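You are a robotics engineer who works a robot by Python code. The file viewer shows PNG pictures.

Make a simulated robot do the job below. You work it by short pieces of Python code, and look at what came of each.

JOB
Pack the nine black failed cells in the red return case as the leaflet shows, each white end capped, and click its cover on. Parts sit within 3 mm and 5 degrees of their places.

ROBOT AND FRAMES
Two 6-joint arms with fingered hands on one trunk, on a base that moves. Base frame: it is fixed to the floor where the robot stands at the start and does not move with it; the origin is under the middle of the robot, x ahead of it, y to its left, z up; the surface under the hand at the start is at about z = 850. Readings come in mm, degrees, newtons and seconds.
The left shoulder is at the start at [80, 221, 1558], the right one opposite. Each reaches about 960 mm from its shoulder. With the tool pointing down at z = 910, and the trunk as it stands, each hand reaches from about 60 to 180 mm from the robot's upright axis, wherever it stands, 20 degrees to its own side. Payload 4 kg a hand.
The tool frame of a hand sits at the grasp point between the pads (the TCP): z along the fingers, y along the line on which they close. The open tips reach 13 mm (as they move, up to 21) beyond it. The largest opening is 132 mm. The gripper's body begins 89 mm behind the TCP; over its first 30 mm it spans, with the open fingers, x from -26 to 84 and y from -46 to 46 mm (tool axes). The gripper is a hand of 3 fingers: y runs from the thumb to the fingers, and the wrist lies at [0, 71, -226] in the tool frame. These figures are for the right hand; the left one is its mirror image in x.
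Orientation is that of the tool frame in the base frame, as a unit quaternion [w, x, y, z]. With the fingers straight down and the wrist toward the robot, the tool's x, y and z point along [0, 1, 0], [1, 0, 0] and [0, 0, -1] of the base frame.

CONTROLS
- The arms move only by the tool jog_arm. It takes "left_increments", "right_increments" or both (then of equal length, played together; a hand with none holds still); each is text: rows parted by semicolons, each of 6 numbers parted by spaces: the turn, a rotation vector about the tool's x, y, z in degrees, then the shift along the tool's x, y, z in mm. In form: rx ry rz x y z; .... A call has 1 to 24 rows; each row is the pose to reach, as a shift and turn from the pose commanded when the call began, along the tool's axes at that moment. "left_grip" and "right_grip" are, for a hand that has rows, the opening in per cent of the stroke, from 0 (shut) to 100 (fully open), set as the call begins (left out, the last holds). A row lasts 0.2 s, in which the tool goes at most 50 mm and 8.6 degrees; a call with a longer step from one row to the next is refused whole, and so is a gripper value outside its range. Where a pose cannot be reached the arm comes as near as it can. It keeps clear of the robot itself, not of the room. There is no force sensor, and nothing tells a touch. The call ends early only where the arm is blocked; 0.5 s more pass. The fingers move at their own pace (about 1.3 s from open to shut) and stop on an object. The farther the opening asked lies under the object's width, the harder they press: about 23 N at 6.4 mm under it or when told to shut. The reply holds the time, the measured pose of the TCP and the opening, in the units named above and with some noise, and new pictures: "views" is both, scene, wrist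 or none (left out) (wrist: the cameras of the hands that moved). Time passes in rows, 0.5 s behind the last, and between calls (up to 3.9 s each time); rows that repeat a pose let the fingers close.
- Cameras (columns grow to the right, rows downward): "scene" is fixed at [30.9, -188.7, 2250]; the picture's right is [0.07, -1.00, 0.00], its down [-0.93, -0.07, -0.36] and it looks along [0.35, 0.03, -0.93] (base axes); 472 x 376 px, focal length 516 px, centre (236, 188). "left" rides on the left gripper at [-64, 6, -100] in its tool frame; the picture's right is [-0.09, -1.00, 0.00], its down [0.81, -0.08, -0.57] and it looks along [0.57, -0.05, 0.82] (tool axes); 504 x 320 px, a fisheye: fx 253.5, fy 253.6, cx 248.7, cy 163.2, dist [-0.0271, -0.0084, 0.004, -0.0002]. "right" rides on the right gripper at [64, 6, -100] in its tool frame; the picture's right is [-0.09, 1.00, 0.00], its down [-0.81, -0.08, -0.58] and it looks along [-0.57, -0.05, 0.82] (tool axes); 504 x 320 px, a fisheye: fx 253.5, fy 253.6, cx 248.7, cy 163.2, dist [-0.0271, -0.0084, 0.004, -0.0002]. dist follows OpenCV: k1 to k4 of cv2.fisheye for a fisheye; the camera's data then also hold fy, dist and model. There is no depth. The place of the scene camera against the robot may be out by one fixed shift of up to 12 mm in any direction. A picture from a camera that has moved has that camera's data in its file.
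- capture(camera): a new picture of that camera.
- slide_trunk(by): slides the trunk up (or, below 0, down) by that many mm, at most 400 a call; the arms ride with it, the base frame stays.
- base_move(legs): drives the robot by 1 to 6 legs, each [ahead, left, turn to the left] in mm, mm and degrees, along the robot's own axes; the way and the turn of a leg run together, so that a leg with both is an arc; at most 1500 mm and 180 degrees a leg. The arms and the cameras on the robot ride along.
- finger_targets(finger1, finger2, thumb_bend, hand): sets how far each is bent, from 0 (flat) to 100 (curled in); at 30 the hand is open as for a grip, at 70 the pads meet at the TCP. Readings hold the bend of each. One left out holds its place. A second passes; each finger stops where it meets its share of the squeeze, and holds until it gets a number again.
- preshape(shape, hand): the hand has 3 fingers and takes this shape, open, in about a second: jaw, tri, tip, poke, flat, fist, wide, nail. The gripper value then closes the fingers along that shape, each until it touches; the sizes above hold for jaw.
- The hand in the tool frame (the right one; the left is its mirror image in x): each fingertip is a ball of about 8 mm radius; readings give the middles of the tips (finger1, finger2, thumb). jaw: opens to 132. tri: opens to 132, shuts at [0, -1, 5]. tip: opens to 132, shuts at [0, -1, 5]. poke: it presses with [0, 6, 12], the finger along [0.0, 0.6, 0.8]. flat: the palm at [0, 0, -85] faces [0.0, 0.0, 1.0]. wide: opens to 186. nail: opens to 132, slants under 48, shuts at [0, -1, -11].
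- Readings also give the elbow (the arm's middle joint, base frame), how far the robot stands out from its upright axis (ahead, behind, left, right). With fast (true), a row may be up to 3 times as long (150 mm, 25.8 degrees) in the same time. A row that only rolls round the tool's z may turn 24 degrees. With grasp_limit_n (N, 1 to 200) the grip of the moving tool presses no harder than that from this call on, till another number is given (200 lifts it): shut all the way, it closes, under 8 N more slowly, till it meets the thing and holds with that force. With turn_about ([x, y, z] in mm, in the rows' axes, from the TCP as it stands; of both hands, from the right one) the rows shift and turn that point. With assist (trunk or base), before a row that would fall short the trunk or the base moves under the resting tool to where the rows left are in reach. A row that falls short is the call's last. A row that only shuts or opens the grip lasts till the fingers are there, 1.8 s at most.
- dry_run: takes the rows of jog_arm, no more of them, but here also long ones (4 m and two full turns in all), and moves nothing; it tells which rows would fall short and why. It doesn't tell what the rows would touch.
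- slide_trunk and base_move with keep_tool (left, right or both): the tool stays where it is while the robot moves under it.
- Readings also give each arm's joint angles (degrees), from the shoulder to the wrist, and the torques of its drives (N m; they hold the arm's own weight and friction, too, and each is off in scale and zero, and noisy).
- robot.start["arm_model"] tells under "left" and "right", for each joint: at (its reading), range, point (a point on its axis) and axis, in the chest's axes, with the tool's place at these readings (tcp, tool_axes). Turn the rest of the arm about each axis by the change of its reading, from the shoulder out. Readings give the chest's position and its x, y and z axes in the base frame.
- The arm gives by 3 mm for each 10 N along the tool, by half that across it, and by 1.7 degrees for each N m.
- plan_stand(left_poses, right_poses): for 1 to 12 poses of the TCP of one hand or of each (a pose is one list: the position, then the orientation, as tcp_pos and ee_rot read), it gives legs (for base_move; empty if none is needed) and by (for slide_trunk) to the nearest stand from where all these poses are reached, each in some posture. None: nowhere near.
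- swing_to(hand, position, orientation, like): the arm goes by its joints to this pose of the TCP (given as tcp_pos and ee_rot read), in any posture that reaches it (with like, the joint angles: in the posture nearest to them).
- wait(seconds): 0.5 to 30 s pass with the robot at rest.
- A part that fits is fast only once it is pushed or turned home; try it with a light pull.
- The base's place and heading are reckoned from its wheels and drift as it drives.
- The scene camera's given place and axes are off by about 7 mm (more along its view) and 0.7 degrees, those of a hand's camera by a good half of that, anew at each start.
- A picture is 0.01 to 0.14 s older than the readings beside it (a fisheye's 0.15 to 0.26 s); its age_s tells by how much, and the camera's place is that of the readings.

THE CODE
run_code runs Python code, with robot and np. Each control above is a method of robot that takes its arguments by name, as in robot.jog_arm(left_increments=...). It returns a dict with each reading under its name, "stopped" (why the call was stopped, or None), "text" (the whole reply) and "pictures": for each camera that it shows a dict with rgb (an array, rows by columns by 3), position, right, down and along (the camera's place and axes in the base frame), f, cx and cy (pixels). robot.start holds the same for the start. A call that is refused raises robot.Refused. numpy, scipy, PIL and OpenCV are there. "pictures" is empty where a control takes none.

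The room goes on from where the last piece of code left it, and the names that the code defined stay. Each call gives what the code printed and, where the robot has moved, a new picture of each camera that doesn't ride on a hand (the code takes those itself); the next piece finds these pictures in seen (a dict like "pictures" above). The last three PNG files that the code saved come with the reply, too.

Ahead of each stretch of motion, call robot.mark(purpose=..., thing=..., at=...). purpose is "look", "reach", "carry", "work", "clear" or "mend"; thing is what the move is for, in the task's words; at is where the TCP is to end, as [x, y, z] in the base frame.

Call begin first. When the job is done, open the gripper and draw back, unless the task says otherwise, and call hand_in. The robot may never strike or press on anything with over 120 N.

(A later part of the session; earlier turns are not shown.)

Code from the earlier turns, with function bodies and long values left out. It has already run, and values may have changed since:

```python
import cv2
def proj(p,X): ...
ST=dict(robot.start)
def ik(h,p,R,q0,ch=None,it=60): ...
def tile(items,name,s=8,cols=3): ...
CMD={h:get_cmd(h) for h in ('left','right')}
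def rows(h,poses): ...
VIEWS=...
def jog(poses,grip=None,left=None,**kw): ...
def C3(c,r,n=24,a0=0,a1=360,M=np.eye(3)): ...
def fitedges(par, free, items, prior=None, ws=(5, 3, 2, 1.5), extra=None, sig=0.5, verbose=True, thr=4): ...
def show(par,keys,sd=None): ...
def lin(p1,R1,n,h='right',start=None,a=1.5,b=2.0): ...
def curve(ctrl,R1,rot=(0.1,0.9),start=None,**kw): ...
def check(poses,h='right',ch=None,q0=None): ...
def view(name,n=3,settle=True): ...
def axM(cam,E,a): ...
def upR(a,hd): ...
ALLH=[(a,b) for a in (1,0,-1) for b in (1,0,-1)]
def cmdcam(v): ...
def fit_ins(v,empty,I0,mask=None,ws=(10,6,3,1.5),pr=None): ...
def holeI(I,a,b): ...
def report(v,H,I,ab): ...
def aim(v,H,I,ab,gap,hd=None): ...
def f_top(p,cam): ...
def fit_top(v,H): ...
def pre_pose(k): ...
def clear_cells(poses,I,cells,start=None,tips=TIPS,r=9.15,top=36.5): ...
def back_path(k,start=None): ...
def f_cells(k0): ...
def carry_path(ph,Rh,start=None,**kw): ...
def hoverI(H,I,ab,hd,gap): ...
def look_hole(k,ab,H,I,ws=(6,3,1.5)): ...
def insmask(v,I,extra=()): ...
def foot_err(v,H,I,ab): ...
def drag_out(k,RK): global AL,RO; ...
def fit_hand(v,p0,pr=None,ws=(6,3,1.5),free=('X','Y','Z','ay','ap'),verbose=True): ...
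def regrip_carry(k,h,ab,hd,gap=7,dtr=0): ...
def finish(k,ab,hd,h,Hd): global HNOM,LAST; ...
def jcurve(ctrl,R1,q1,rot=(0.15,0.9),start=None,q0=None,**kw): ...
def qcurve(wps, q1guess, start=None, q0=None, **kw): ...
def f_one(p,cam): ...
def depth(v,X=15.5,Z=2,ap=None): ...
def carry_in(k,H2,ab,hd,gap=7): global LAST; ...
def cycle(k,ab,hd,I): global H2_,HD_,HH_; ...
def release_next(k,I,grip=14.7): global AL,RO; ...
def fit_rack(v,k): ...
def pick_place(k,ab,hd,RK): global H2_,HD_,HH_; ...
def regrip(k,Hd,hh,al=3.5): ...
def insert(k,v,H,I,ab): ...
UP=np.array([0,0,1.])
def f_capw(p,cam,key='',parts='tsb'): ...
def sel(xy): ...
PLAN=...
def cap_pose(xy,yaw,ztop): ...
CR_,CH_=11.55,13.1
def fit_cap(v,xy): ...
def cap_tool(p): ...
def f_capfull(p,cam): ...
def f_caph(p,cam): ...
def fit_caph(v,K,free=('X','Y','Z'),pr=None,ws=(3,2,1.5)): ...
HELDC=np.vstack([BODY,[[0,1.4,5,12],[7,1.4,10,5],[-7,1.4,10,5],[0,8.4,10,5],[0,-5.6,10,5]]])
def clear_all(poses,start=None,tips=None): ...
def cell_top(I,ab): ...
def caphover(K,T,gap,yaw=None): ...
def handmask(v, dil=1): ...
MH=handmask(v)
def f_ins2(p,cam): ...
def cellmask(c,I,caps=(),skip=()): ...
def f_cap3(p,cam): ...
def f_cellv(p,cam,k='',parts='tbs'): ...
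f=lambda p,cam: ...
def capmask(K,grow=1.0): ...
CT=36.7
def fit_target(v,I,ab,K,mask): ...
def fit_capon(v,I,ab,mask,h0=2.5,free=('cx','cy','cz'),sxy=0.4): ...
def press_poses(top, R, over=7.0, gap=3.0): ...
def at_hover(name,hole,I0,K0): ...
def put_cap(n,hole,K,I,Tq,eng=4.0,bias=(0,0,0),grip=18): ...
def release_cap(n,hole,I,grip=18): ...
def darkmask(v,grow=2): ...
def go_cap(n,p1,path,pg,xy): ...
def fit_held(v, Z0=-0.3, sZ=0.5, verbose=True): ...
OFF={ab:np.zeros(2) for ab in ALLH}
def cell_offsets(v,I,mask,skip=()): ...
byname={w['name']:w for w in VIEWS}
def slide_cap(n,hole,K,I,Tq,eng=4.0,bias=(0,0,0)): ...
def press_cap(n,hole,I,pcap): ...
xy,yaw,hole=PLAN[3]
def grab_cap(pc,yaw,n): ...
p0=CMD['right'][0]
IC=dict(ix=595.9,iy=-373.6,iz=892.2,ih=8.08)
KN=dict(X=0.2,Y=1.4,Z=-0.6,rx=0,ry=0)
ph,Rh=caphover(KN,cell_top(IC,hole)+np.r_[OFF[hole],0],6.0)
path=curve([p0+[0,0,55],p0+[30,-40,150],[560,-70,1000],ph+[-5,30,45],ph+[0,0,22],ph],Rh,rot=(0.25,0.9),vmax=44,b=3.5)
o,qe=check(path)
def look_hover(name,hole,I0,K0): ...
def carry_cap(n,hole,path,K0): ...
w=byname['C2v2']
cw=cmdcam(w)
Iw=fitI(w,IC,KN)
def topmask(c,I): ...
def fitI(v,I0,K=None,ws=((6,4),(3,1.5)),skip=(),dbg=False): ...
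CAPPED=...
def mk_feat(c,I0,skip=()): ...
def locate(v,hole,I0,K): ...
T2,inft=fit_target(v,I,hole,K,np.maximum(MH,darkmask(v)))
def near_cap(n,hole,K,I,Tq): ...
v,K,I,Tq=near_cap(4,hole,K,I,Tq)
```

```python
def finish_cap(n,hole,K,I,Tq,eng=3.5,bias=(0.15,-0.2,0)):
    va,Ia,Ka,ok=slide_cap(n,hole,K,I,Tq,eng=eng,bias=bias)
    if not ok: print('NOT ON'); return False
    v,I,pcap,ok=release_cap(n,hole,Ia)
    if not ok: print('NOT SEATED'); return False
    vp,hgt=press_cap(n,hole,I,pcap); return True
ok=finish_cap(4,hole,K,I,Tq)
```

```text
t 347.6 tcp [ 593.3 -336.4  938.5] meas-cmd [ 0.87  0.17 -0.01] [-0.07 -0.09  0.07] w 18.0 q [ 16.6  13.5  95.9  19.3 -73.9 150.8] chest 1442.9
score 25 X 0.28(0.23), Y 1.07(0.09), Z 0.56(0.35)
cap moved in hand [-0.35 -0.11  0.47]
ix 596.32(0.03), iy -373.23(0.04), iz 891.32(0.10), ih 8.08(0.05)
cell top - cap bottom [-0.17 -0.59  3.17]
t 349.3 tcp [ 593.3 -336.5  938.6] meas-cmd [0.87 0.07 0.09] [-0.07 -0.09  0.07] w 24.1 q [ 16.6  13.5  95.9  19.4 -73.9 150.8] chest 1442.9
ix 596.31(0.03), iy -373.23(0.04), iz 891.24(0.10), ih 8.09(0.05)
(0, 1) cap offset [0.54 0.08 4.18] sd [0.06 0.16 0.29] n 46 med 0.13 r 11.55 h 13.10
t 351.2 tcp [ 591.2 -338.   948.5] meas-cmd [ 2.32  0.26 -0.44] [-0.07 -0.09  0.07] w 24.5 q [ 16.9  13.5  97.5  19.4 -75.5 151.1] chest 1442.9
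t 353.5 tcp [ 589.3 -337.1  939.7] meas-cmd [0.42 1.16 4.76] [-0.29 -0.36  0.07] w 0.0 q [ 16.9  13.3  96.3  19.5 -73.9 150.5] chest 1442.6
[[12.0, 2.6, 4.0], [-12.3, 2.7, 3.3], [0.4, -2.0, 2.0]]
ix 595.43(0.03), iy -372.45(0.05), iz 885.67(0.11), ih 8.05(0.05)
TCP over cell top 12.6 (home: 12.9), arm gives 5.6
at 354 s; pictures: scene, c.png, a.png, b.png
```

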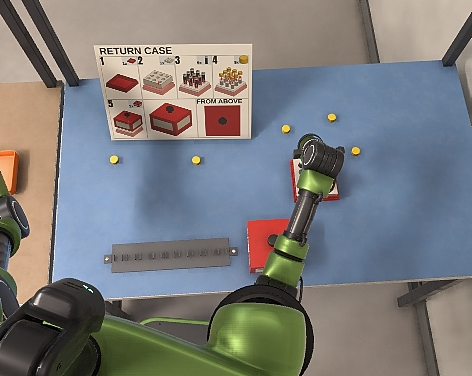

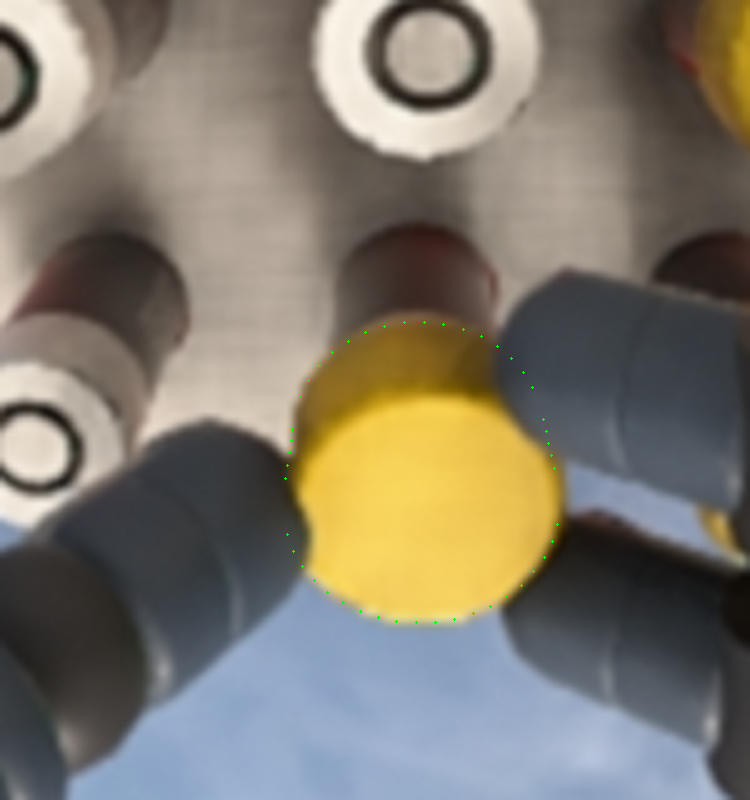

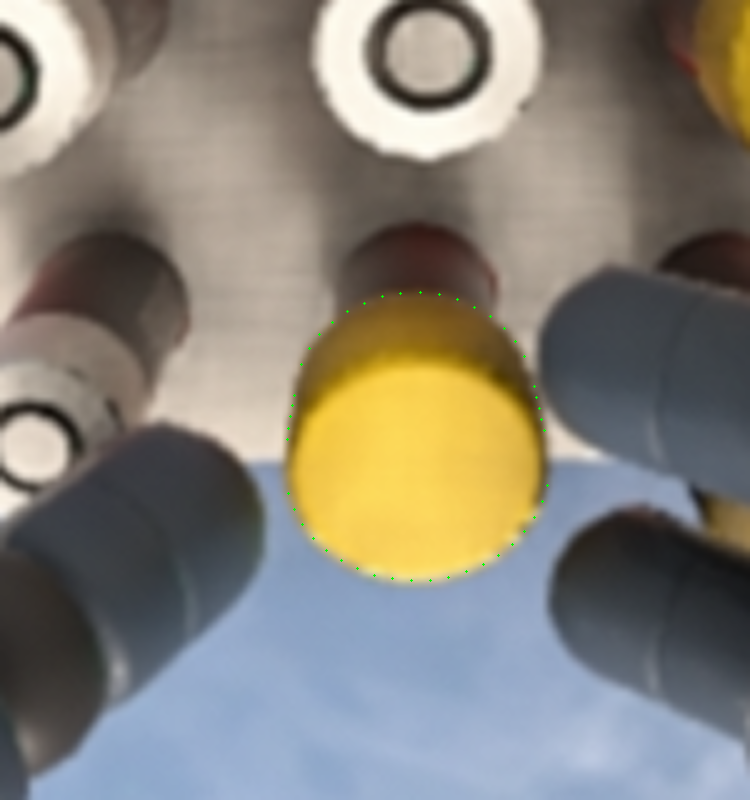

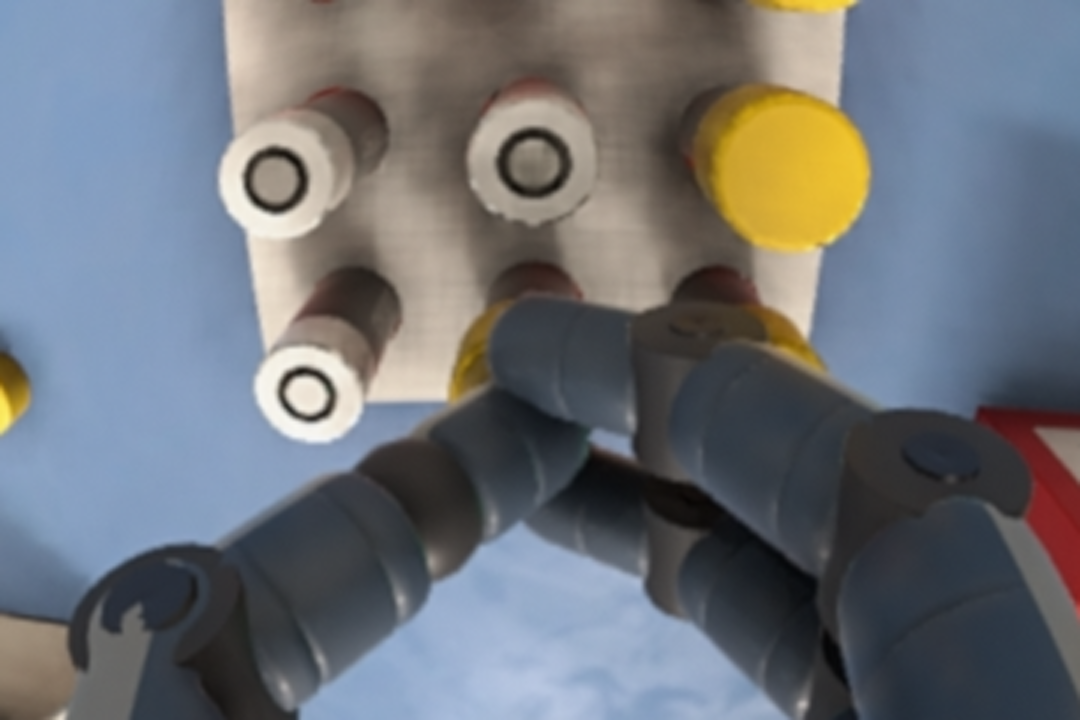

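```python
p0,Rh=CMD['right']
xy,yaw,hole=PLAN[4]
xy=np.array(xy)+[-4,2]
pg,Rg=cap_pose(xy,yaw,867.5); pp_=pg+[0,0,26]
p1=p0+[0,0,20]
q1,e=ik('right',pp_,Rg,[-30,45,50,18,-58,152]); print(q1,e,ik('right',pg,Rg,q1))
for rot in [(0.05,0.75),(0.05,0.6)]:
    path=curve([p1+[0,10,35],[585,-80,985],pp_+[-10,-60,85],pp_+[0,0,40],pp_],Rg,rot=rot,start=(p1,Rh),vmax=47)
    o,qe=check(path); print(o.round(0).T,qe, clear_all(path,start=(p1,Rh)).round(1))
print(robot.dry_run(right_increments=rows('right',[(p1,Rh)]+path+[(pg,Rg)]))['text'][:600])
```

```text
[-37.73  44.26  38.27  13.27 -44.24 159.46] 0.017581528611057076 (array([-37.73,  47.64,  27.3 ,  15.47, -36.88, 156.57]), np.float64(0.005483765934004634))
[[ 589.  589.  589.  590.  591.  592.  593.  595.  598.  600.  603.  607.  611.  613.  613.]
 [-330. -296. -251. -205. -159. -114.  -68.  -23.   22.   67.  112.  157.  199.  216.  217.]
 [ 963.  972.  977.  979.  979.  979.  977.  974.  970.  965.  957.  945.  925.  903.  894.]
 [  19.   16.   14.   13.   12.   11.   11.   11.   11.   12.   13.   13.   11.   12.   13.]
 [   0.    0.    0.    0.    0.    0.    0.    0.    0.    0.    0.    0.    0.    0.    0.]
 [ 101.  107.  115.  122.  123.  123.  123.  126.  133.  145.  162.  187.  220.  243.  249.]
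 [ 195.  178.  160.  152.  149.  145.  141.  136.  130.  123.  114.  102.   86.   72.   68.]
 [ 101.  110.  115.  117.  117.  117.  115.  112.  108.  103.   95.   83.   63.   41.   32.]] [-37.73  44.27  38.26  13.27 -44.24 159.46] [14.6 23.  37.8 71.5 99.  99.  99.  99.  99.  99.  99.  99.  99.  99.  99. ]
[[ 589.  589.  589.  589.  590.  591.  593.  594.  596.  598.  601.  604.  607.  611.  613.  613.]
 [-331. -299. -258. -217. -176. -135.  -94.  -52.  -10.   34.   77.  120.  162.  201.  216.  217.]
 [ 962.  971.  976.  978.  979.  979.  978.  976.  973.  969.  963.  955.  943.  923.  902.  894.]
 [  19.   17.   17.   17.   18.   18.   19.   19.   20.   19.   18.   15.   13.   11.   12.   13.]
 [   0.    0.    0.    0.    0.    0.    0.    0.    0.    0.    0.    0.    0.    0.    0.    0.]
 [ 101.  106.  113.  120.  123.  122.  122.  123.  127.  135.  148.  166.  190.  222.  244.  249.]
 [ 195.  179.  162.  154.  152.  149.  146.  142.  137.  131.  123.  113.  101.   85.   72.   68.]
 [ 100.  109.  114.  116.  117.  117.  116.  114.  111.  107.  101.   93.   81.   61.   40.   32.]] [-37.73  44.27  38.26  13.27 -44.24 159.46] [14.5 22.7 35.6 64.4 99.  99.  99.  99.  99.  99.  99.  99.  99.  99.  99.  99. ]
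every row is in reach
right fingertips at the last pose, as now bent (base frame): [[622.0, 208.0, 863.0], [603.0, 222.0, 864.0], [615.0, 219.0, 865.0]]
at 354 s; pictures: scene
```

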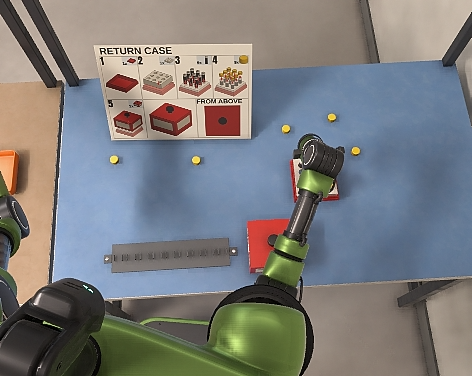

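```python
v,pc=go_cap(5,p1,path,pg,xy)
```

```text
t 355.0 tcp [ 589.1 -337.7  954.2] meas-cmd [ 0.22  0.56 -0.74] [-0.23 -0.11  0.07] w 0.0 q [ 16.9  13.7  98.4  19.3 -76.5 151.5] chest 1443.4
t 358.7 tcp [614.5 218.  890.9] meas-cmd [ 1.62  1.01 -2.9 ] [-0.04 -0.11 -0.28] w 25.7 q [-38.1  42.9  40.9  12.3 -45.1 160.6] chest 1443.4
edges [(44, 0.14)]
cx 611.72(0.14), cy 216.66(0.14), cz 869.09(0.39)
vs expected [-0.3   0.77] prior z 868.2
at 359 s; pictures: scene, a.png, b.png
```

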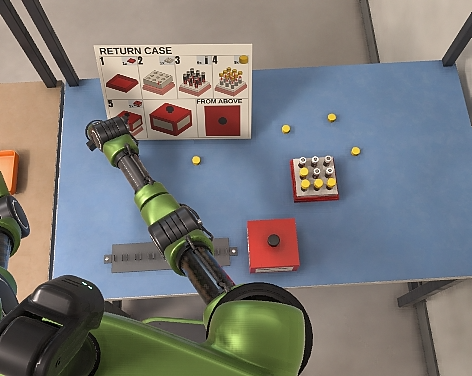

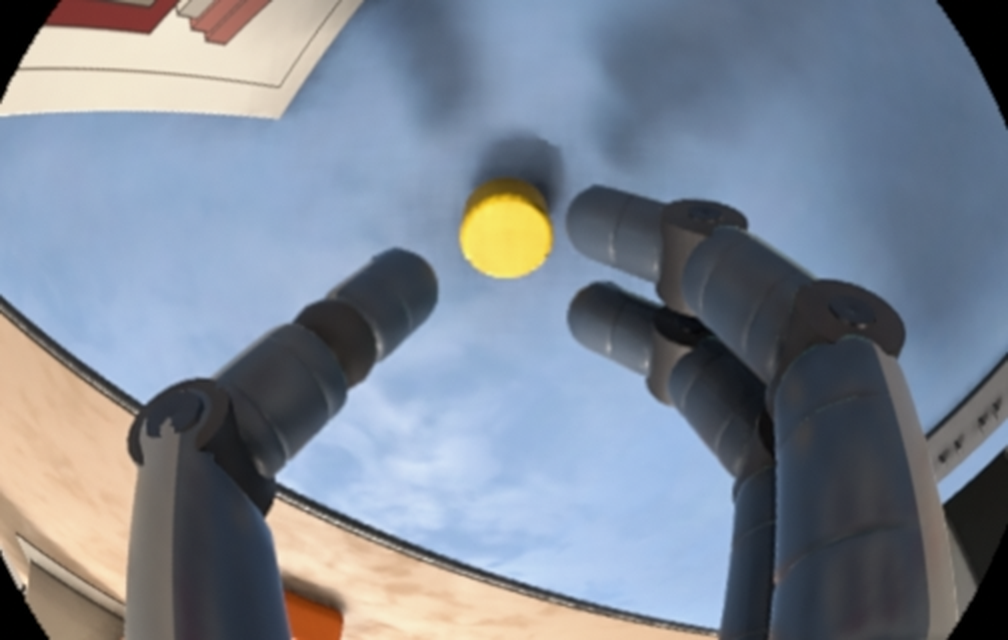

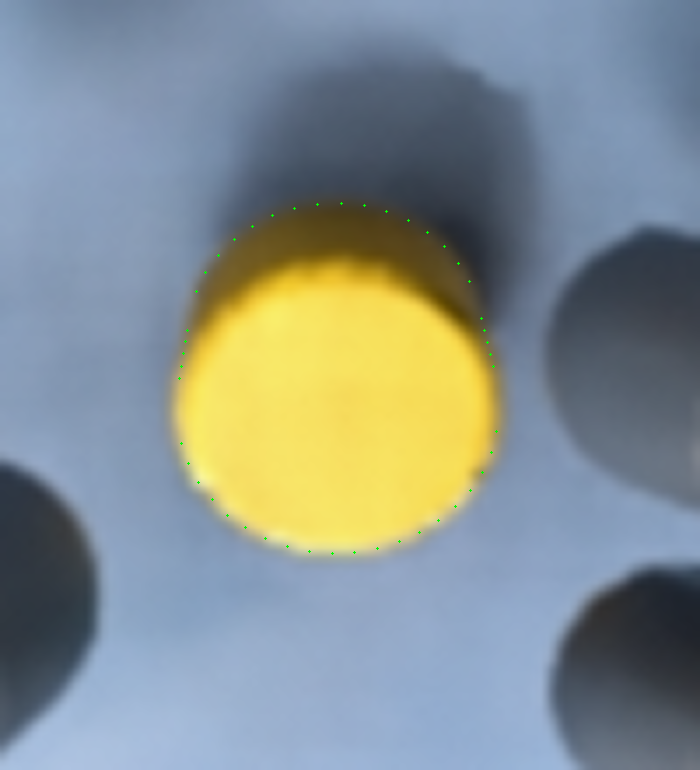

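```python
v,K=grab_cap(dict(pc,cz=868.6),yaw,5)
p0=CMD['right'][0]
IC=dict(ix=596.1,iy=-373.3,iz=891.8,ih=8.08)
ph,Rh=caphover(dict(KN,Z=0),cell_top(IC,hole)+np.r_[OFF[hole],0],7.0)
path=curve([p0+[0,0,50],p0+[-15,-50,120],[590,-120,990],ph+[0,40,45],ph+[0,0,24],ph],Rh,rot=(0.35,0.9),vmax=44,b=3.5)
o,qe=check(path); print(o.round(0).T,qe, clear_all(path,tips=HELDC).round(1))
```

```text
t 361.1 tcp [612.6 217.8 867.6] meas-cmd [ 0.02  0.04 -1.3 ] [-0.04 -0.11 -0.28] w 25.7 q [-38.2  44.5  33.7  13.6 -39.6 158.8] chest 1443.3
t 362.0 tcp [612.6 217.8 867.6] meas-cmd [ 0.02  0.04 -1.3 ] [-0.04 -0.11 -0.28] w 16.3 q [-38.2  44.6  33.6  13.6 -39.6 158.8] chest 1443.3
[[12.1, 17.2, 5.9], [-11.9, 17.7, 4.6], [0.2, -17.8, 4.3]] 16.3
score 19 X 0.85(0.33), Y 1.52(0.10), Z 0.34(0.47)
[[ 612.  610.  607.  604.  602.  600.  599.  598.  597.  596.  596.  596.  596.  596.  596.  597.  597.  597.]
 [ 217.  201.  166.  126.   84.   42.   -0.  -43.  -86. -128. -170. -211. -251. -291. -330. -357. -371. -373.]
 [ 880.  907.  931.  947.  957.  966.  972.  976.  979.  981.  983.  983.  981.  979.  974.  966.  955.  949.]
 [  13.   12.   13.   15.   17.   20.   22.   24.   24.   25.   25.   25.   24.   24.   23.   22.   24.   25.]
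 [   0.    0.    0.    0.    0.    0.    0.    0.    0.    0.    0.    0.    0.    0.    0.    0.    0.    0.]
 [ 250.  222.  190.  167.  150.  137.  129.  124.  121.  120.  121.  122.  123.  117.  113.  115.  116.  115.]
 [  62.   78.   95.  108.  118.  127.  134.  140.  144.  148.  151.  152.  157.  171.  193.  210.  217.  216.]
 [  18.   45.   69.   85.   95.  104.  110.  114.  117.  119.  121.  121.  119.  117.  112.  104.   93.   87.]] [ 20.81  16.96  92.39  21.75 -75.55 147.22] [99.  99.  99.  99.  99.  99.  99.  99.  99.  99.  99.  98.7 65.2 40.4 26.9 20.5 10.   4. ]
at 362 s; pictures: scene, b.png
```

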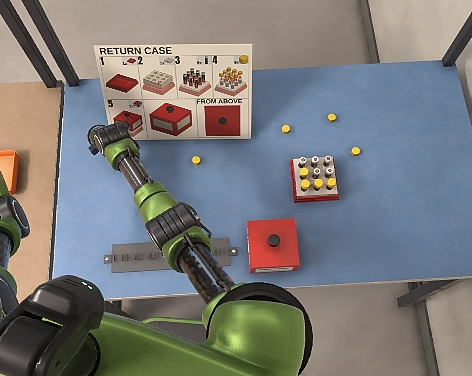

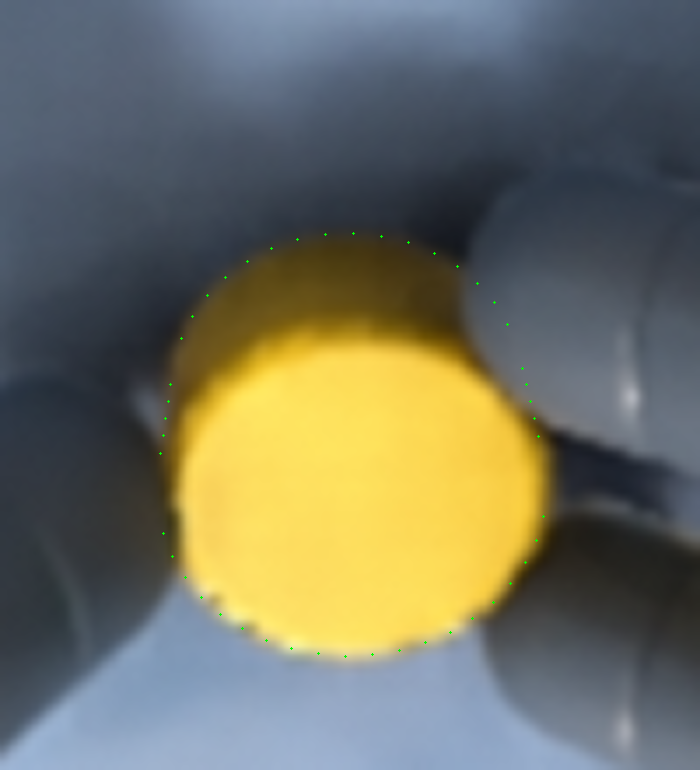

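```python
v=view('C5h2'); print(v['tips'].tolist(),v['w'],ST['right_bend'])
K,inf=fit_held(v,Z0=0,sZ=0.7)
tile([(v,(205,70,305,180),[inf[0]['U']])],'b.png',7,1)
```

```text
[[11.6, 16.1, 5.3], [-11.9, 17.7, 4.6], [0.4, -17.8, 5.7]] 16.4 [65.0, 65.0, 65.0]
score 18 X 0.85(0.31), Y 1.35(0.14), Z 0.67(0.47)
at 363 s; pictures: scene, b.png
```

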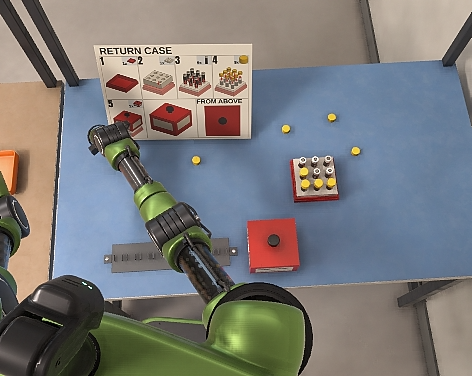

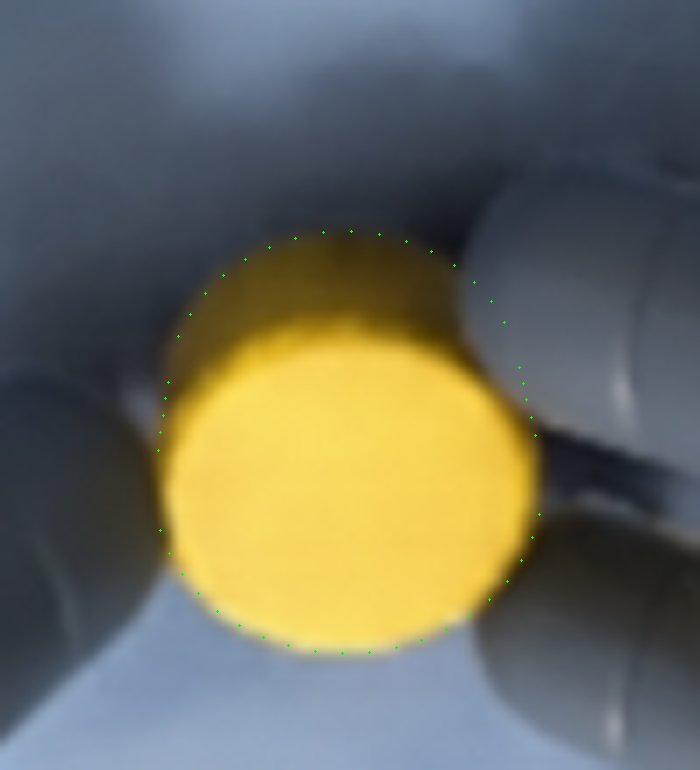

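```python
jog([CMD['right']]*2,grip=9.5,grasp_limit_n=15)
v=view('C5h3',settle=False); print(v['tips'].tolist(),v['w'],ST['right_bend'])
K,inf=fit_held(v,Z0=0,sZ=0.7)
tile([(v,(205,70,305,180),[inf[0]['U']])],'b.png',7,1)
```

```text
t 363.3 tcp [612.6 217.8 867.6] meas-cmd [ 0.02  0.04 -1.3 ] [-0.04 -0.11 -0.28] w 17.1 q [-38.2  44.6  33.6  13.6 -39.6 158.8] chest 1443.3
[[11.6, 16.1, 5.3], [-12.2, 14.5, 4.9], [0.6, -15.0, 2.9]] 17.1 [66.0, 66.0, 65.0]
score 16 X 0.78(0.29), Y 1.45(0.12), Z -0.16(0.43)
at 363 s; pictures: scene, b.png
```

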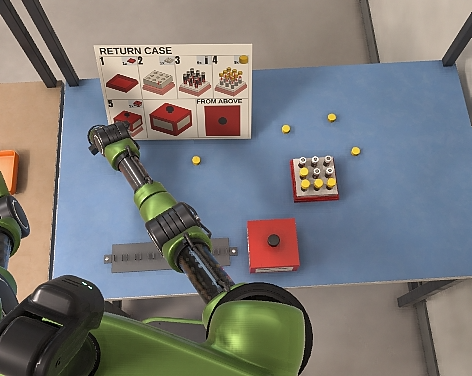

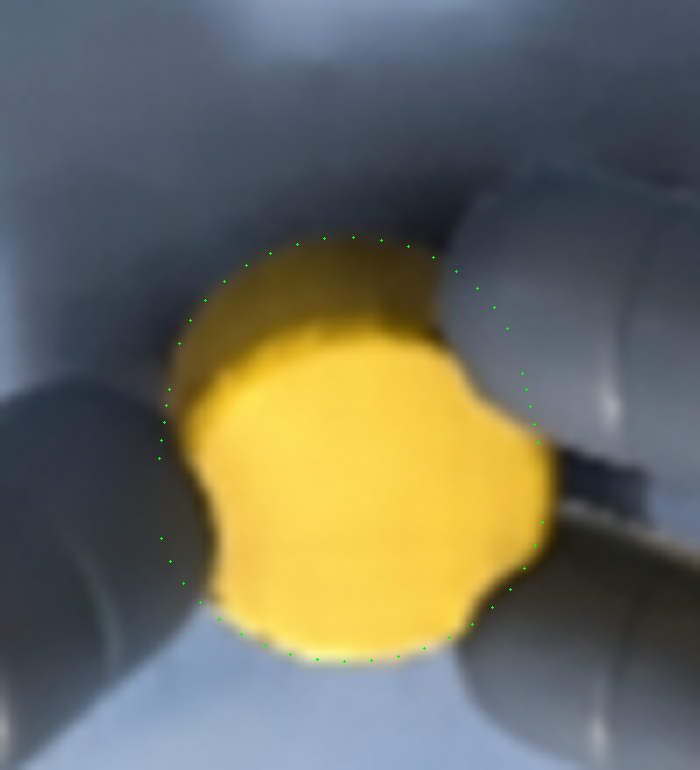

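```python
v,K,I,Tq=carry_cap(5,hole,path,K)
```

```text
t 368.0 tcp [ 597.5 -373.4  948.4] meas-cmd [ 0.43 -0.71 -0.2 ] [-0.09  0.07  0.24] w 14.5 q [ 20.7  16.4  93.7  21.6 -76.  147.4] chest 1443.1
[[12.5, 14.9, 5.1], [-12.2, 14.5, 4.9], [0.0, -15.7, 4.2]] 14.5
score 24 X 0.73(0.19), Y 0.66(0.10), Z 0.94(0.32)
ix 596.66(0.03), iy -372.79(0.04), iz 891.12(0.10), ih 8.14(0.04)
tops {(1, 0): [0.02, 0.03], (1, -1): [0.1, -0.03], (0, -1): [0.03, 0.0]} -> cell top - cap bottom [-0.28  0.86 -6.74]
edges [(21, 0.15)]
x 596.37(0.12), y -372.80(0.08), z 927.82
cell offset from hole [-0.29 -0.01]
band - predicted [ 0.06 -0.11  0.  ]
(-1, -1) cap offset [0.5  0.06 3.06] sd [0.14 0.07 0.38] n 46 med 0.19 r 11.55 h 13.10
(-1, 0) cap offset [-0.09 -0.12  0.36] sd [0.33 0.3  0.99] n 8 med 0.09 r 11.55 h 13.10
(-1, 1) not seen
(0, 1) cap offset [0.19 0.09 2.65] sd [0.09 0.36 0.39] n 27 med 0.07 r 11.55 h 13.10
at 368 s; pictures: scene, a.png
```

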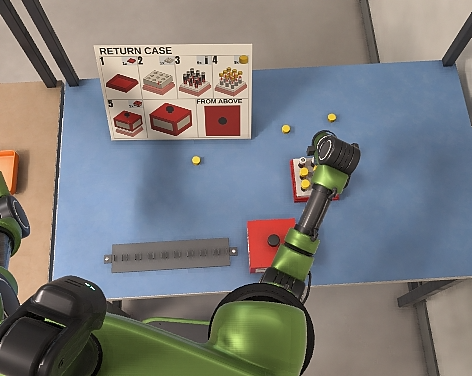

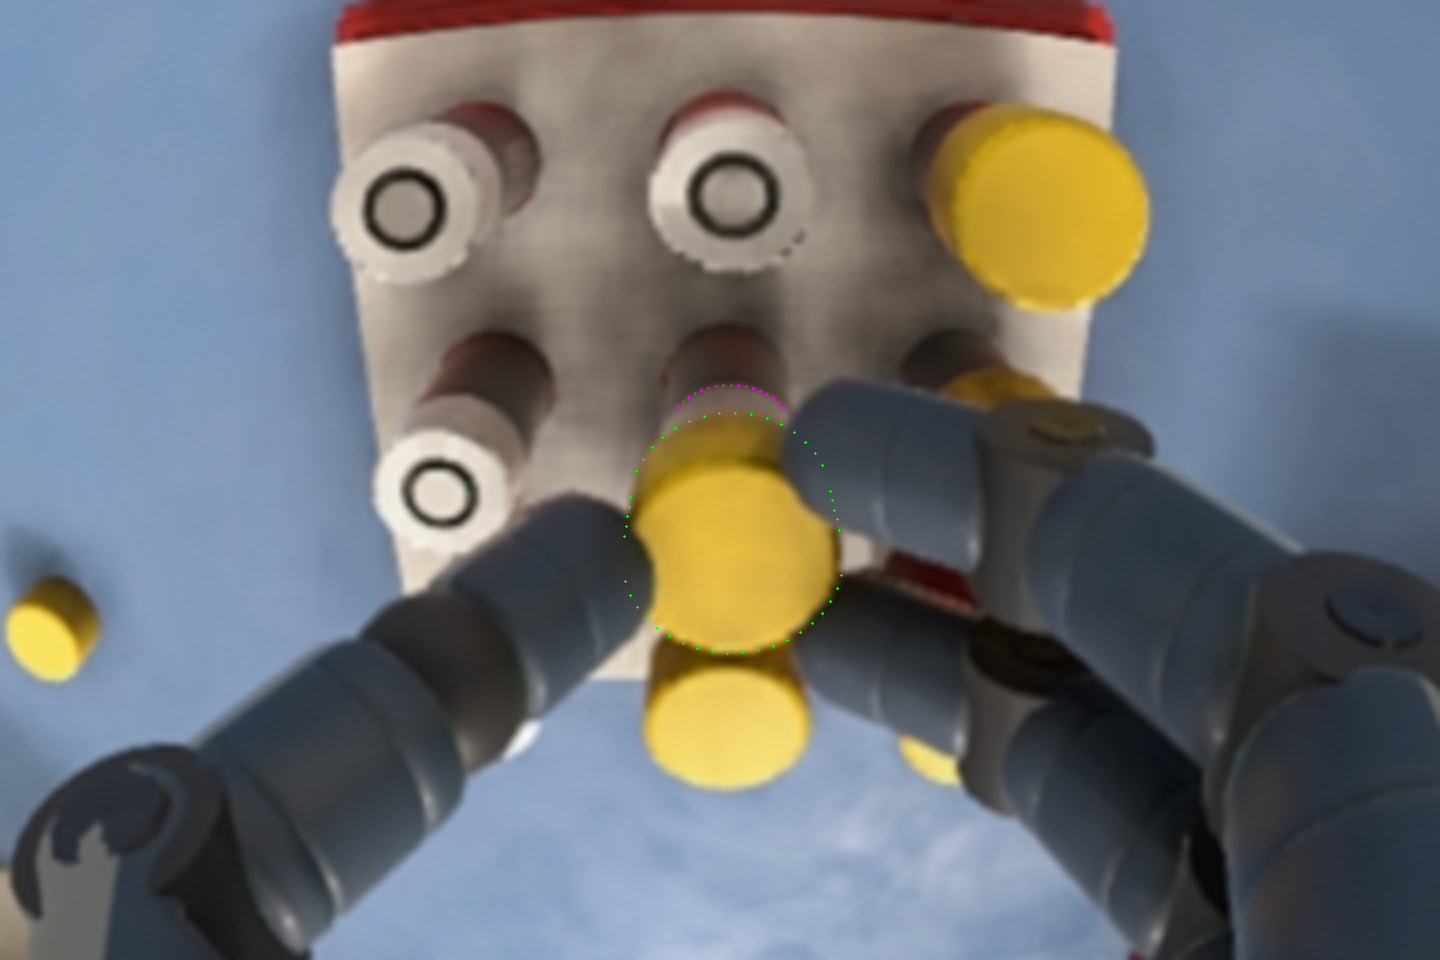

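```python
byname={w['name']:w for w in VIEWS}
def capped_at(nm):
    n=int(nm[1]); done=n if 'press' in nm else n-1
    return [pl[2] for pl in PLAN[:done]]
IFIT={}
def getI(nm):
    global CAPPED
    if nm not in IFIT:
        cp=CAPPED; CAPPED=capped_at(nm)
        try: IFIT[nm]=fitI(byname[nm],dict(IC,iz=IC['iz']-(5.5 if 'press' in nm else 0)),KN,skip=[PLAN[int(nm[1])-1][2]])
        finally: CAPPED=cp
    return IFIT[nm]
def tri_cap(ab,names,free=('dx','dy','dz','cr')):
    items=[]
    for nm in names:
        w=byname[nm]; Iw=getI(nm); cw=cmdcam(w); T=cell_top(Iw,ab)
        m=np.maximum(np.maximum(MH,darkmask(w)*cv2.dilate(MH,np.ones((31,31),np.uint8))),capmask(KN,2))
        items.append((w['rgb'],m,(lambda cw:lambda p:cw)(cw),(lambda T:lambda p,cam:f_capw(dict(cx=T[0]+p['dx'],cy=T[1]+p['dy'],cz=T[2]+p['dz'],cr=p['cr'],ch=p['ch']),cam))(T)))
    p,inf,sd=fitedges(dict(dx=0,dy=0,dz=2.5,cr=CR_,ch=CH_),list(free),items,{},ws=(3,2,1.5),thr=8); print(ab,end=' '); show(p,free,sd); return p
tri_cap((-1,-1),['C2v','C2v2','C2rel','C5v'])
tri_cap((-1,0),['C3v','C3v2','C3rel','C4v','C4v2','C4rel'])
```

```text
ix 594.76(0.03), iy -372.98(0.03), iz 892.29(0.06), ih 8.06(0.03)
ix 595.59(0.03), iy -372.90(0.03), iz 891.91(0.06), ih 8.08(0.03)
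ix 595.93(0.03), iy -373.69(0.03), iz 891.97(0.06), ih 8.04(0.03)
ix 596.66(0.03), iy -372.79(0.04), iz 891.12(0.10), ih 8.14(0.04)
edges [(45, 0.28), (44, 0.35), (43, 0.28), (45, 0.36)]
(-1, -1) dx 0.04(0.05), dy 0.22(0.06), dz 1.81(0.33), cr 11.57(0.04)
ix 595.05(0.04), iy -373.16(0.04), iz 893.04(0.09), ih 8.27(0.05)
ix 595.83(0.04), iy -373.05(0.04), iz 892.94(0.09), ih 8.24(0.05)
ix 596.12(0.04), iy -373.68(0.04), iz 892.24(0.08), ih 8.23(0.05)
ix 595.35(0.03), iy -372.29(0.04), iz 891.83(0.11), ih 8.10(0.05)
ix 596.03(0.03), iy -373.06(0.04), iz 892.12(0.10), ih 8.11(0.05)
ix 596.32(0.03), iy -373.23(0.04), iz 891.25(0.10), ih 8.09(0.05)
edges [(38, 0.21), (41, 0.5), (44, 0.29), (46, 0.23), (43, 0.21), (45, 0.16)]
(-1, 0) dx 0.11(0.05), dy -0.47(0.03), dz 1.78(0.18), cr 11.68(0.03)
at 368 s; pictures: none, as the robot has not moved
```

```python
CAPTOP=1.8
v,K,I,Tq=near_cap(5,hole,K,I,Tq)
E,a=cap_tool(K); e=Tq-(CMD['right'][0]+CMD['right'][1]@(E-CH_*a))
if np.abs(e[:2]).max()<1.2: ok=finish_cap(5,hole,K,I,Tq,bias=(0.1,-0.15,0))
```

```text
t 369.4 tcp [ 597.1 -372.4  943.3] meas-cmd [ 0.56 -0.34 -0.56] [-0.09  0.07  0.24] w 16.4 q [ 20.6  16.2  93.1  21.6 -75.2 147.2] chest 1443.2
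[[12.2, 15.6, 4.4], [-11.7, 14.6, 4.9], [0.1, -15.6, 2.9]] 15.9
score 23 X 0.44(0.19), Y 0.55(0.11), Z 1.35(0.33)
ix 596.01(0.03), iy -372.62(0.04), iz 891.54(0.09), ih 8.11(0.04)
tops {(1, 0): [0.02, 0.06], (1, -1): [0.05, -0.02], (0, -1): [0.05, -0.09]} -> cell top - cap bottom [-0.45  0.1  -1.17]
edges [(16, 0.07)]
x 595.63(0.14), y -372.66(0.08), z 928.24
cell offset from hole [-0.38 -0.04]
band - predicted [-0.03 -0.14  0.  ]
t 371.2 tcp [ 597.8 -373.   938.8] meas-cmd [ 1.61 -0.88 -0.39] [-0.09  0.07  0.24] w 15.3 q [ 20.6  15.9  92.6  21.7 -74.6 146.9] chest 1443.1
score 22 X 1.22(0.22), Y 0.57(0.12), Z 0.54(0.39)
cap moved in hand [ 0.78  0.03 -0.81]
ix 596.08(0.03), iy -372.79(0.04), iz 891.78(0.09), ih 8.14(0.04)
cell top - cap bottom [0.17 0.65 2.93]
t 373.0 tcp [ 597.9 -372.8  938.7] meas-cmd [ 1.71 -0.68 -0.49] [-0.09  0.07  0.24] w 25.4 q [ 20.6  15.9  92.6  21.7 -74.6 146.9] chest 1443.1
ix 596.04(0.03), iy -372.75(0.04), iz 891.66(0.09), ih 8.14(0.04)
(0, 0) cap offset [-0.55 -0.41  4.15] sd [0.06 0.17 0.31] n 46 med 0.21 r 11.55 h 13.10
t 374.6 tcp [ 594.7 -373.8  947. ] meas-cmd [ 2.14  0.03 -2.36] [-0.09  0.07  0.24] w 25.9 q [ 21.   15.9  94.2  21.8 -76.2 147.1] chest 1443.1
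t 377.2 tcp [ 594.7 -374.1  941.2] meas-cmd [ 2.14 -0.27  5.84] [-0.14 -0.18  0.16] w 0.4 q [ 20.9  15.7  93.1  22.  -74.7 146.6] chest 1444.4
[[10.9, 2.6, 3.7], [-12.0, 2.9, 3.2], [-0.5, -2.6, 2.2]]
ix 595.45(0.04), iy -373.23(0.04), iz 885.47(0.10), ih 8.08(0.05)
TCP over cell top 13.2 (home: 12.9), arm gives 6.2
at 378 s; pictures: scene, c.png, a.png, b.png
```

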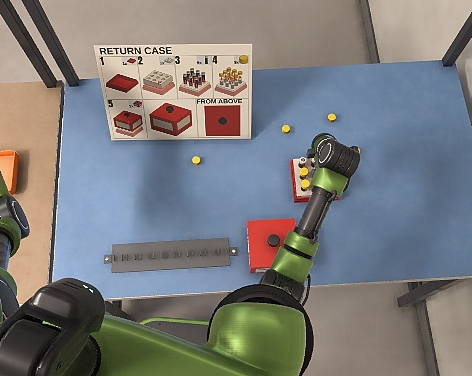

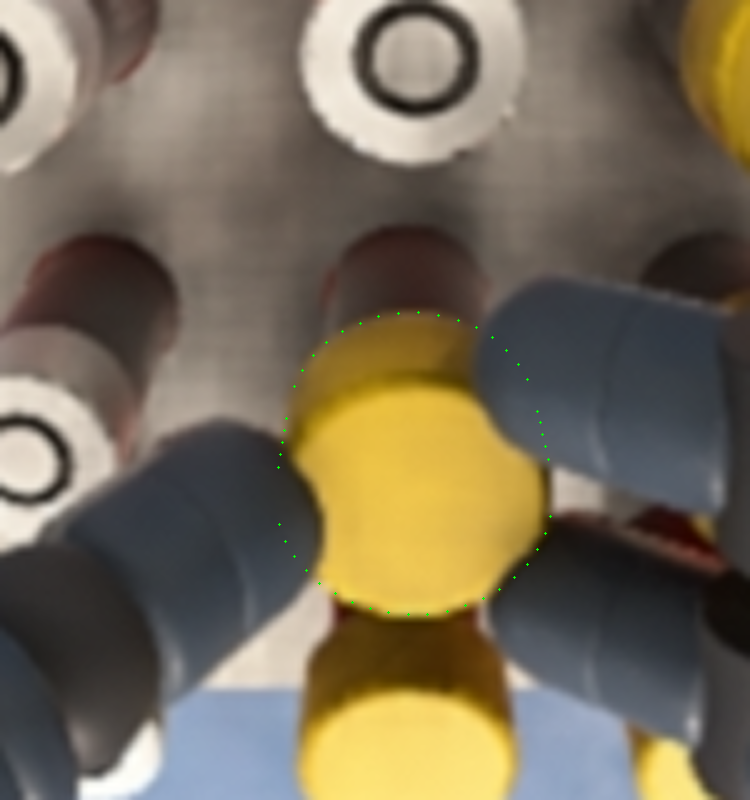

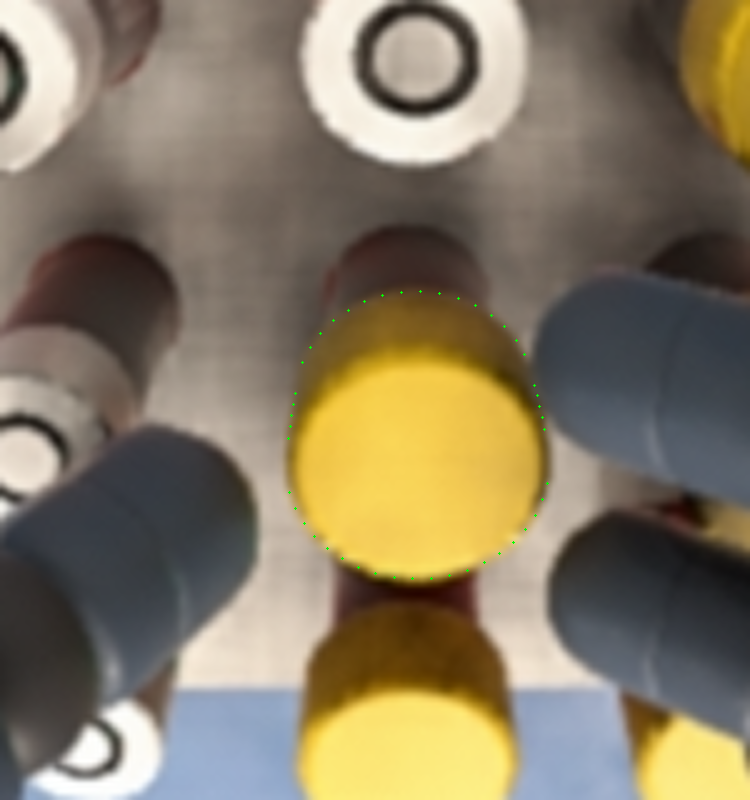

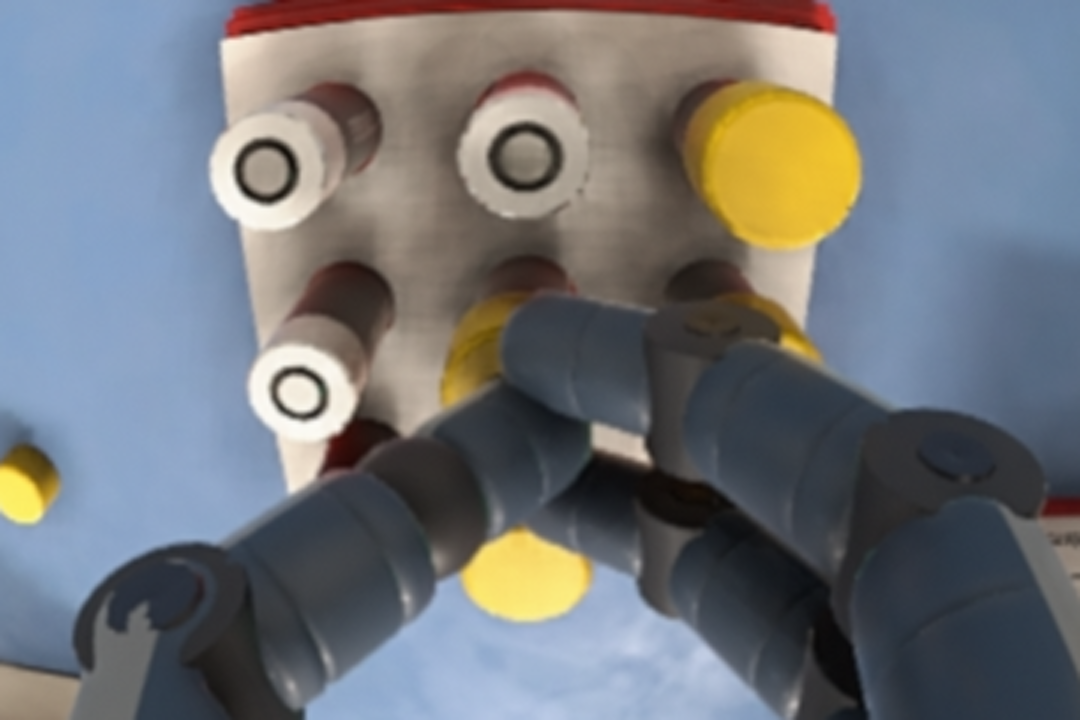

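```python
p0,Rh=CMD['right']
xy,yaw,hole=PLAN[5]; yaw=-138
xy=np.array(xy)+[-1,0]
pg,Rg=cap_pose(xy,yaw,867.5); pp_=pg+[0,0,26]
p1=p0+[0,0,20]
path=curve([p1+[0,8,35],[605,-220,990],pp_+[-5,-45,80],pp_+[0,0,35],pp_],Rg,rot=(0.05,0.7),start=(p1,Rh),vmax=45)
o,qe=check(path); ca=clear_all(path,start=(p1,Rh)); print(o.round(0).T,qe,ca.round(1))
assert o[:,3].min()>8 and o[:,4].max()<0.5 and o[:,5:7].min()>40 and ca.min()>10
v,pc=go_cap(6,p1,path,pg,xy)
```

```text
[[ 593.  595.  599.  602.  606.  610.  614.  619.  623.  627.  628.  628.]
 [-368. -340. -301. -263. -225. -186. -148. -109.  -71.  -38.  -25.  -24.]
 [ 964.  974.  979.  980.  978.  975.  968.  959.  945.  923.  902.  894.]
 [  23.   22.   21.   22.   22.   23.   24.   24.   23.   21.   21.   21.]
 [   0.    0.    0.    0.    0.    0.    0.    0.    0.    0.    0.    0.]
 [ 115.  114.  118.  125.  123.  122.  121.  122.  124.  127.  129.  129.]
 [ 220.  202.  176.  155.  141.  134.  126.  116.  103.   86.   73.   69.]
 [ 102.  112.  117.  118.  116.  113.  106.   97.   83.   61.   40.   32.]] [-16.41  21.9   75.71  18.45 -61.84 150.97] [15.4 24.6 34.1 40.1 60.7 90.6 99.  99.  99.  99.  99.  99. ]
t 378.6 tcp [ 593.3 -373.9  953. ] meas-cmd [ 0.74 -0.07 -2.36] [-0.07 -0.09  0.07] w 0.4 q [ 20.9  16.1  95.   21.6 -77.  147.6] chest 1442.9
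t 382.4 tcp [628.8 -24.4 890.9] meas-cmd [ 0.66 -0.04 -2.9 ] [0.09 0.21 0.2 ] w 28.0 q [-16.7  21.3  76.9  18.3 -62.3 151.3] chest 1442.6
edges [(45, 0.16)]
cx 630.27(0.12), cy -25.41(0.15), cz 868.47(0.38)
vs expected [ 3.17 -0.11] prior z 867.8
at 383 s; pictures: scene, a.png, b.png
```

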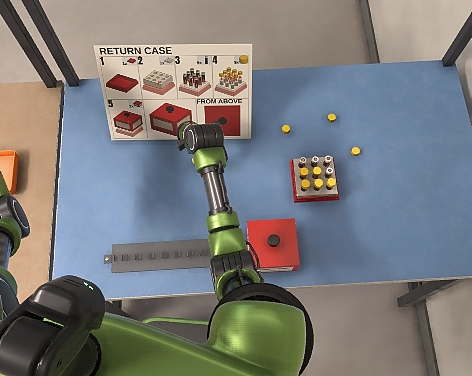

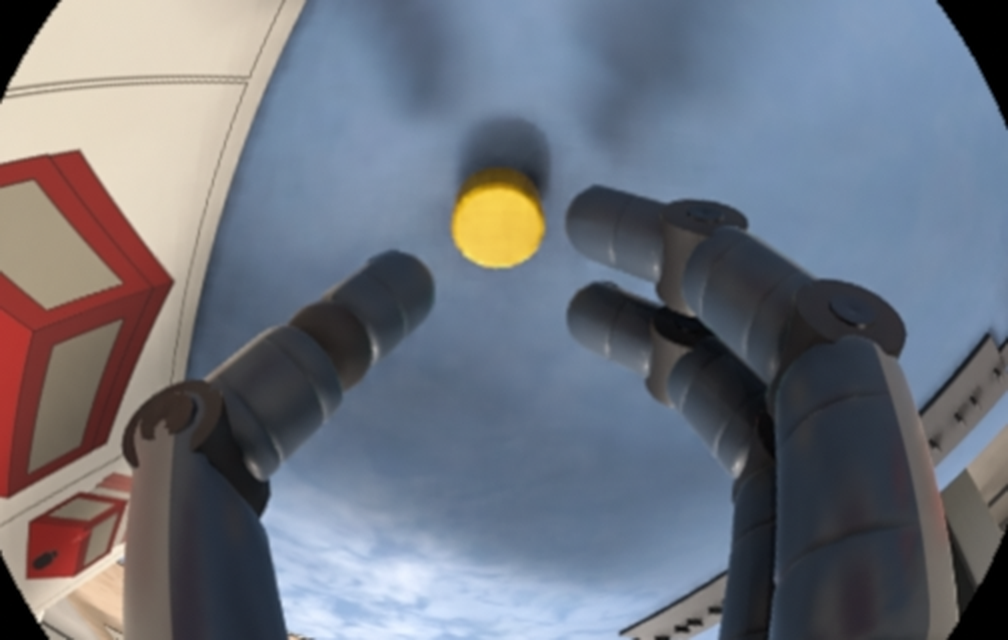

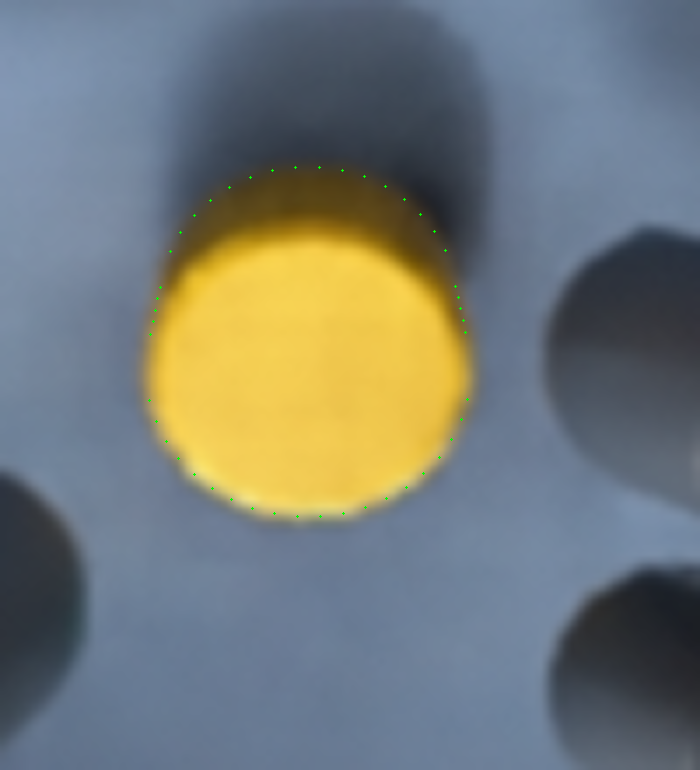

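```python
def grab_cap(pc,yaw,n):
    pg,Rg=cap_pose((pc['cx'],pc['cy']),yaw,pc['cz'])
    robot.mark(purpose='reach',thing='yellow cap %d'%n,at=[float(x) for x in pg])
    jog(curve([pg+[0,0,16],pg+[0,0,8],pg],Rg,vmax=13,a=1,b=2))
    jog([CMD['right']]*2,grip=10,grasp_limit_n=15)
    v=view('C%dh'%n,settle=False)
    print(v['tips'].tolist(),v['w'])
    K,inf=fit_held(v,Z0=-0.1,sZ=0.7)
    tile([(v,(205,70,305,180),[inf[0]['U']])],'b.png',7,1)
    return v,K
v,K=grab_cap(dict(pc,cz=867.7),yaw,6)
p0=CMD['right'][0]
ph,Rh=caphover(dict(KN,X=0.5,Y=1.0,Z=0.2),cell_top(IC,hole)+np.r_[OFF[hole],0],6.5)
path=curve([p0+[0,0,50],p0+[-10,-40,125],[610,-250,1000],ph+[0,35,50],ph+[0,0,26],ph],Rh,rot=(0.3,0.88),vmax=44,b=3.5)
o,qe=check(path); print(o.round(0).T,qe, clear_all(path,tips=HELDC).round(1))
```

```text
t 384.1 tcp [632.1 -25.6 865.5] meas-cmd [ 0.79 -1.13 -2.5 ] [-0.01  0.26  0.2 ] w 28.0 q [-16.5  21.9  72.   19.3 -58.3 149.5] chest 1442.7
t 385.3 tcp [632.3 -25.9 865.3] meas-cmd [ 0.99 -1.43 -2.7 ] [0.09 0.21 0.2 ] w 17.6 q [-16.5  21.9  72.   19.3 -58.2 149.4] chest 1442.6
[[12.0, 13.8, 4.8], [-11.6, 14.7, 4.5], [1.0, -15.8, 3.8]] 17.6
Traceback (most recent call last):
  File "code145", line 11, in <module>
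    v,K=grab_cap(dict(pc,cz=867.7),yaw,6)
        ~~~~~~~~^^^^^^^^^^^^^^^^^^^^^^^^^
  File "code145", line 8, in grab_cap
    K,inf=fit_held(v,Z0=-0.1,sZ=0.7)
          ~~~~~~~~^^^^^^^^^^^^^^^^^^
  File "code125", line 8, in fit_held
    K,inf,sd=fitedges(dict(X=X,Y=Y,Z=Z0,rx=0,ry=0),['X','Y','Z'],[(v['rgb'],np.maximum(darkmask(v,1),0),lambda p:CR,f_capfull)],{'Z':(Z0,sZ)},ws=(3,1.5),thr=8,verbose=False)
             ~~~~~~~~^^^^^^^^^^^^^^^^^^^^^^^^^^^^^^^^^^^^^^^^^^^^^^^^^^^^^^^^^^^^^^^^^^^^^^^^^^^^^^^^^^^^^^^^^^^^^^^^^^^^^^^^^^^^^^^^^^^^^^^^^^^^^^^^^^^^^^^^^^^^^^^^^^^^^^^^
  File "code14", line 66, in fitedges
    s=least_squares(res,[par[k] for k in free],diff_step=None,method='lm',max_nfev=12*(len(free)+1))
ValueError: Method 'lm' doesn't work when the number of residuals is less than the number of variables.
at 385 s; pictures: scene
```

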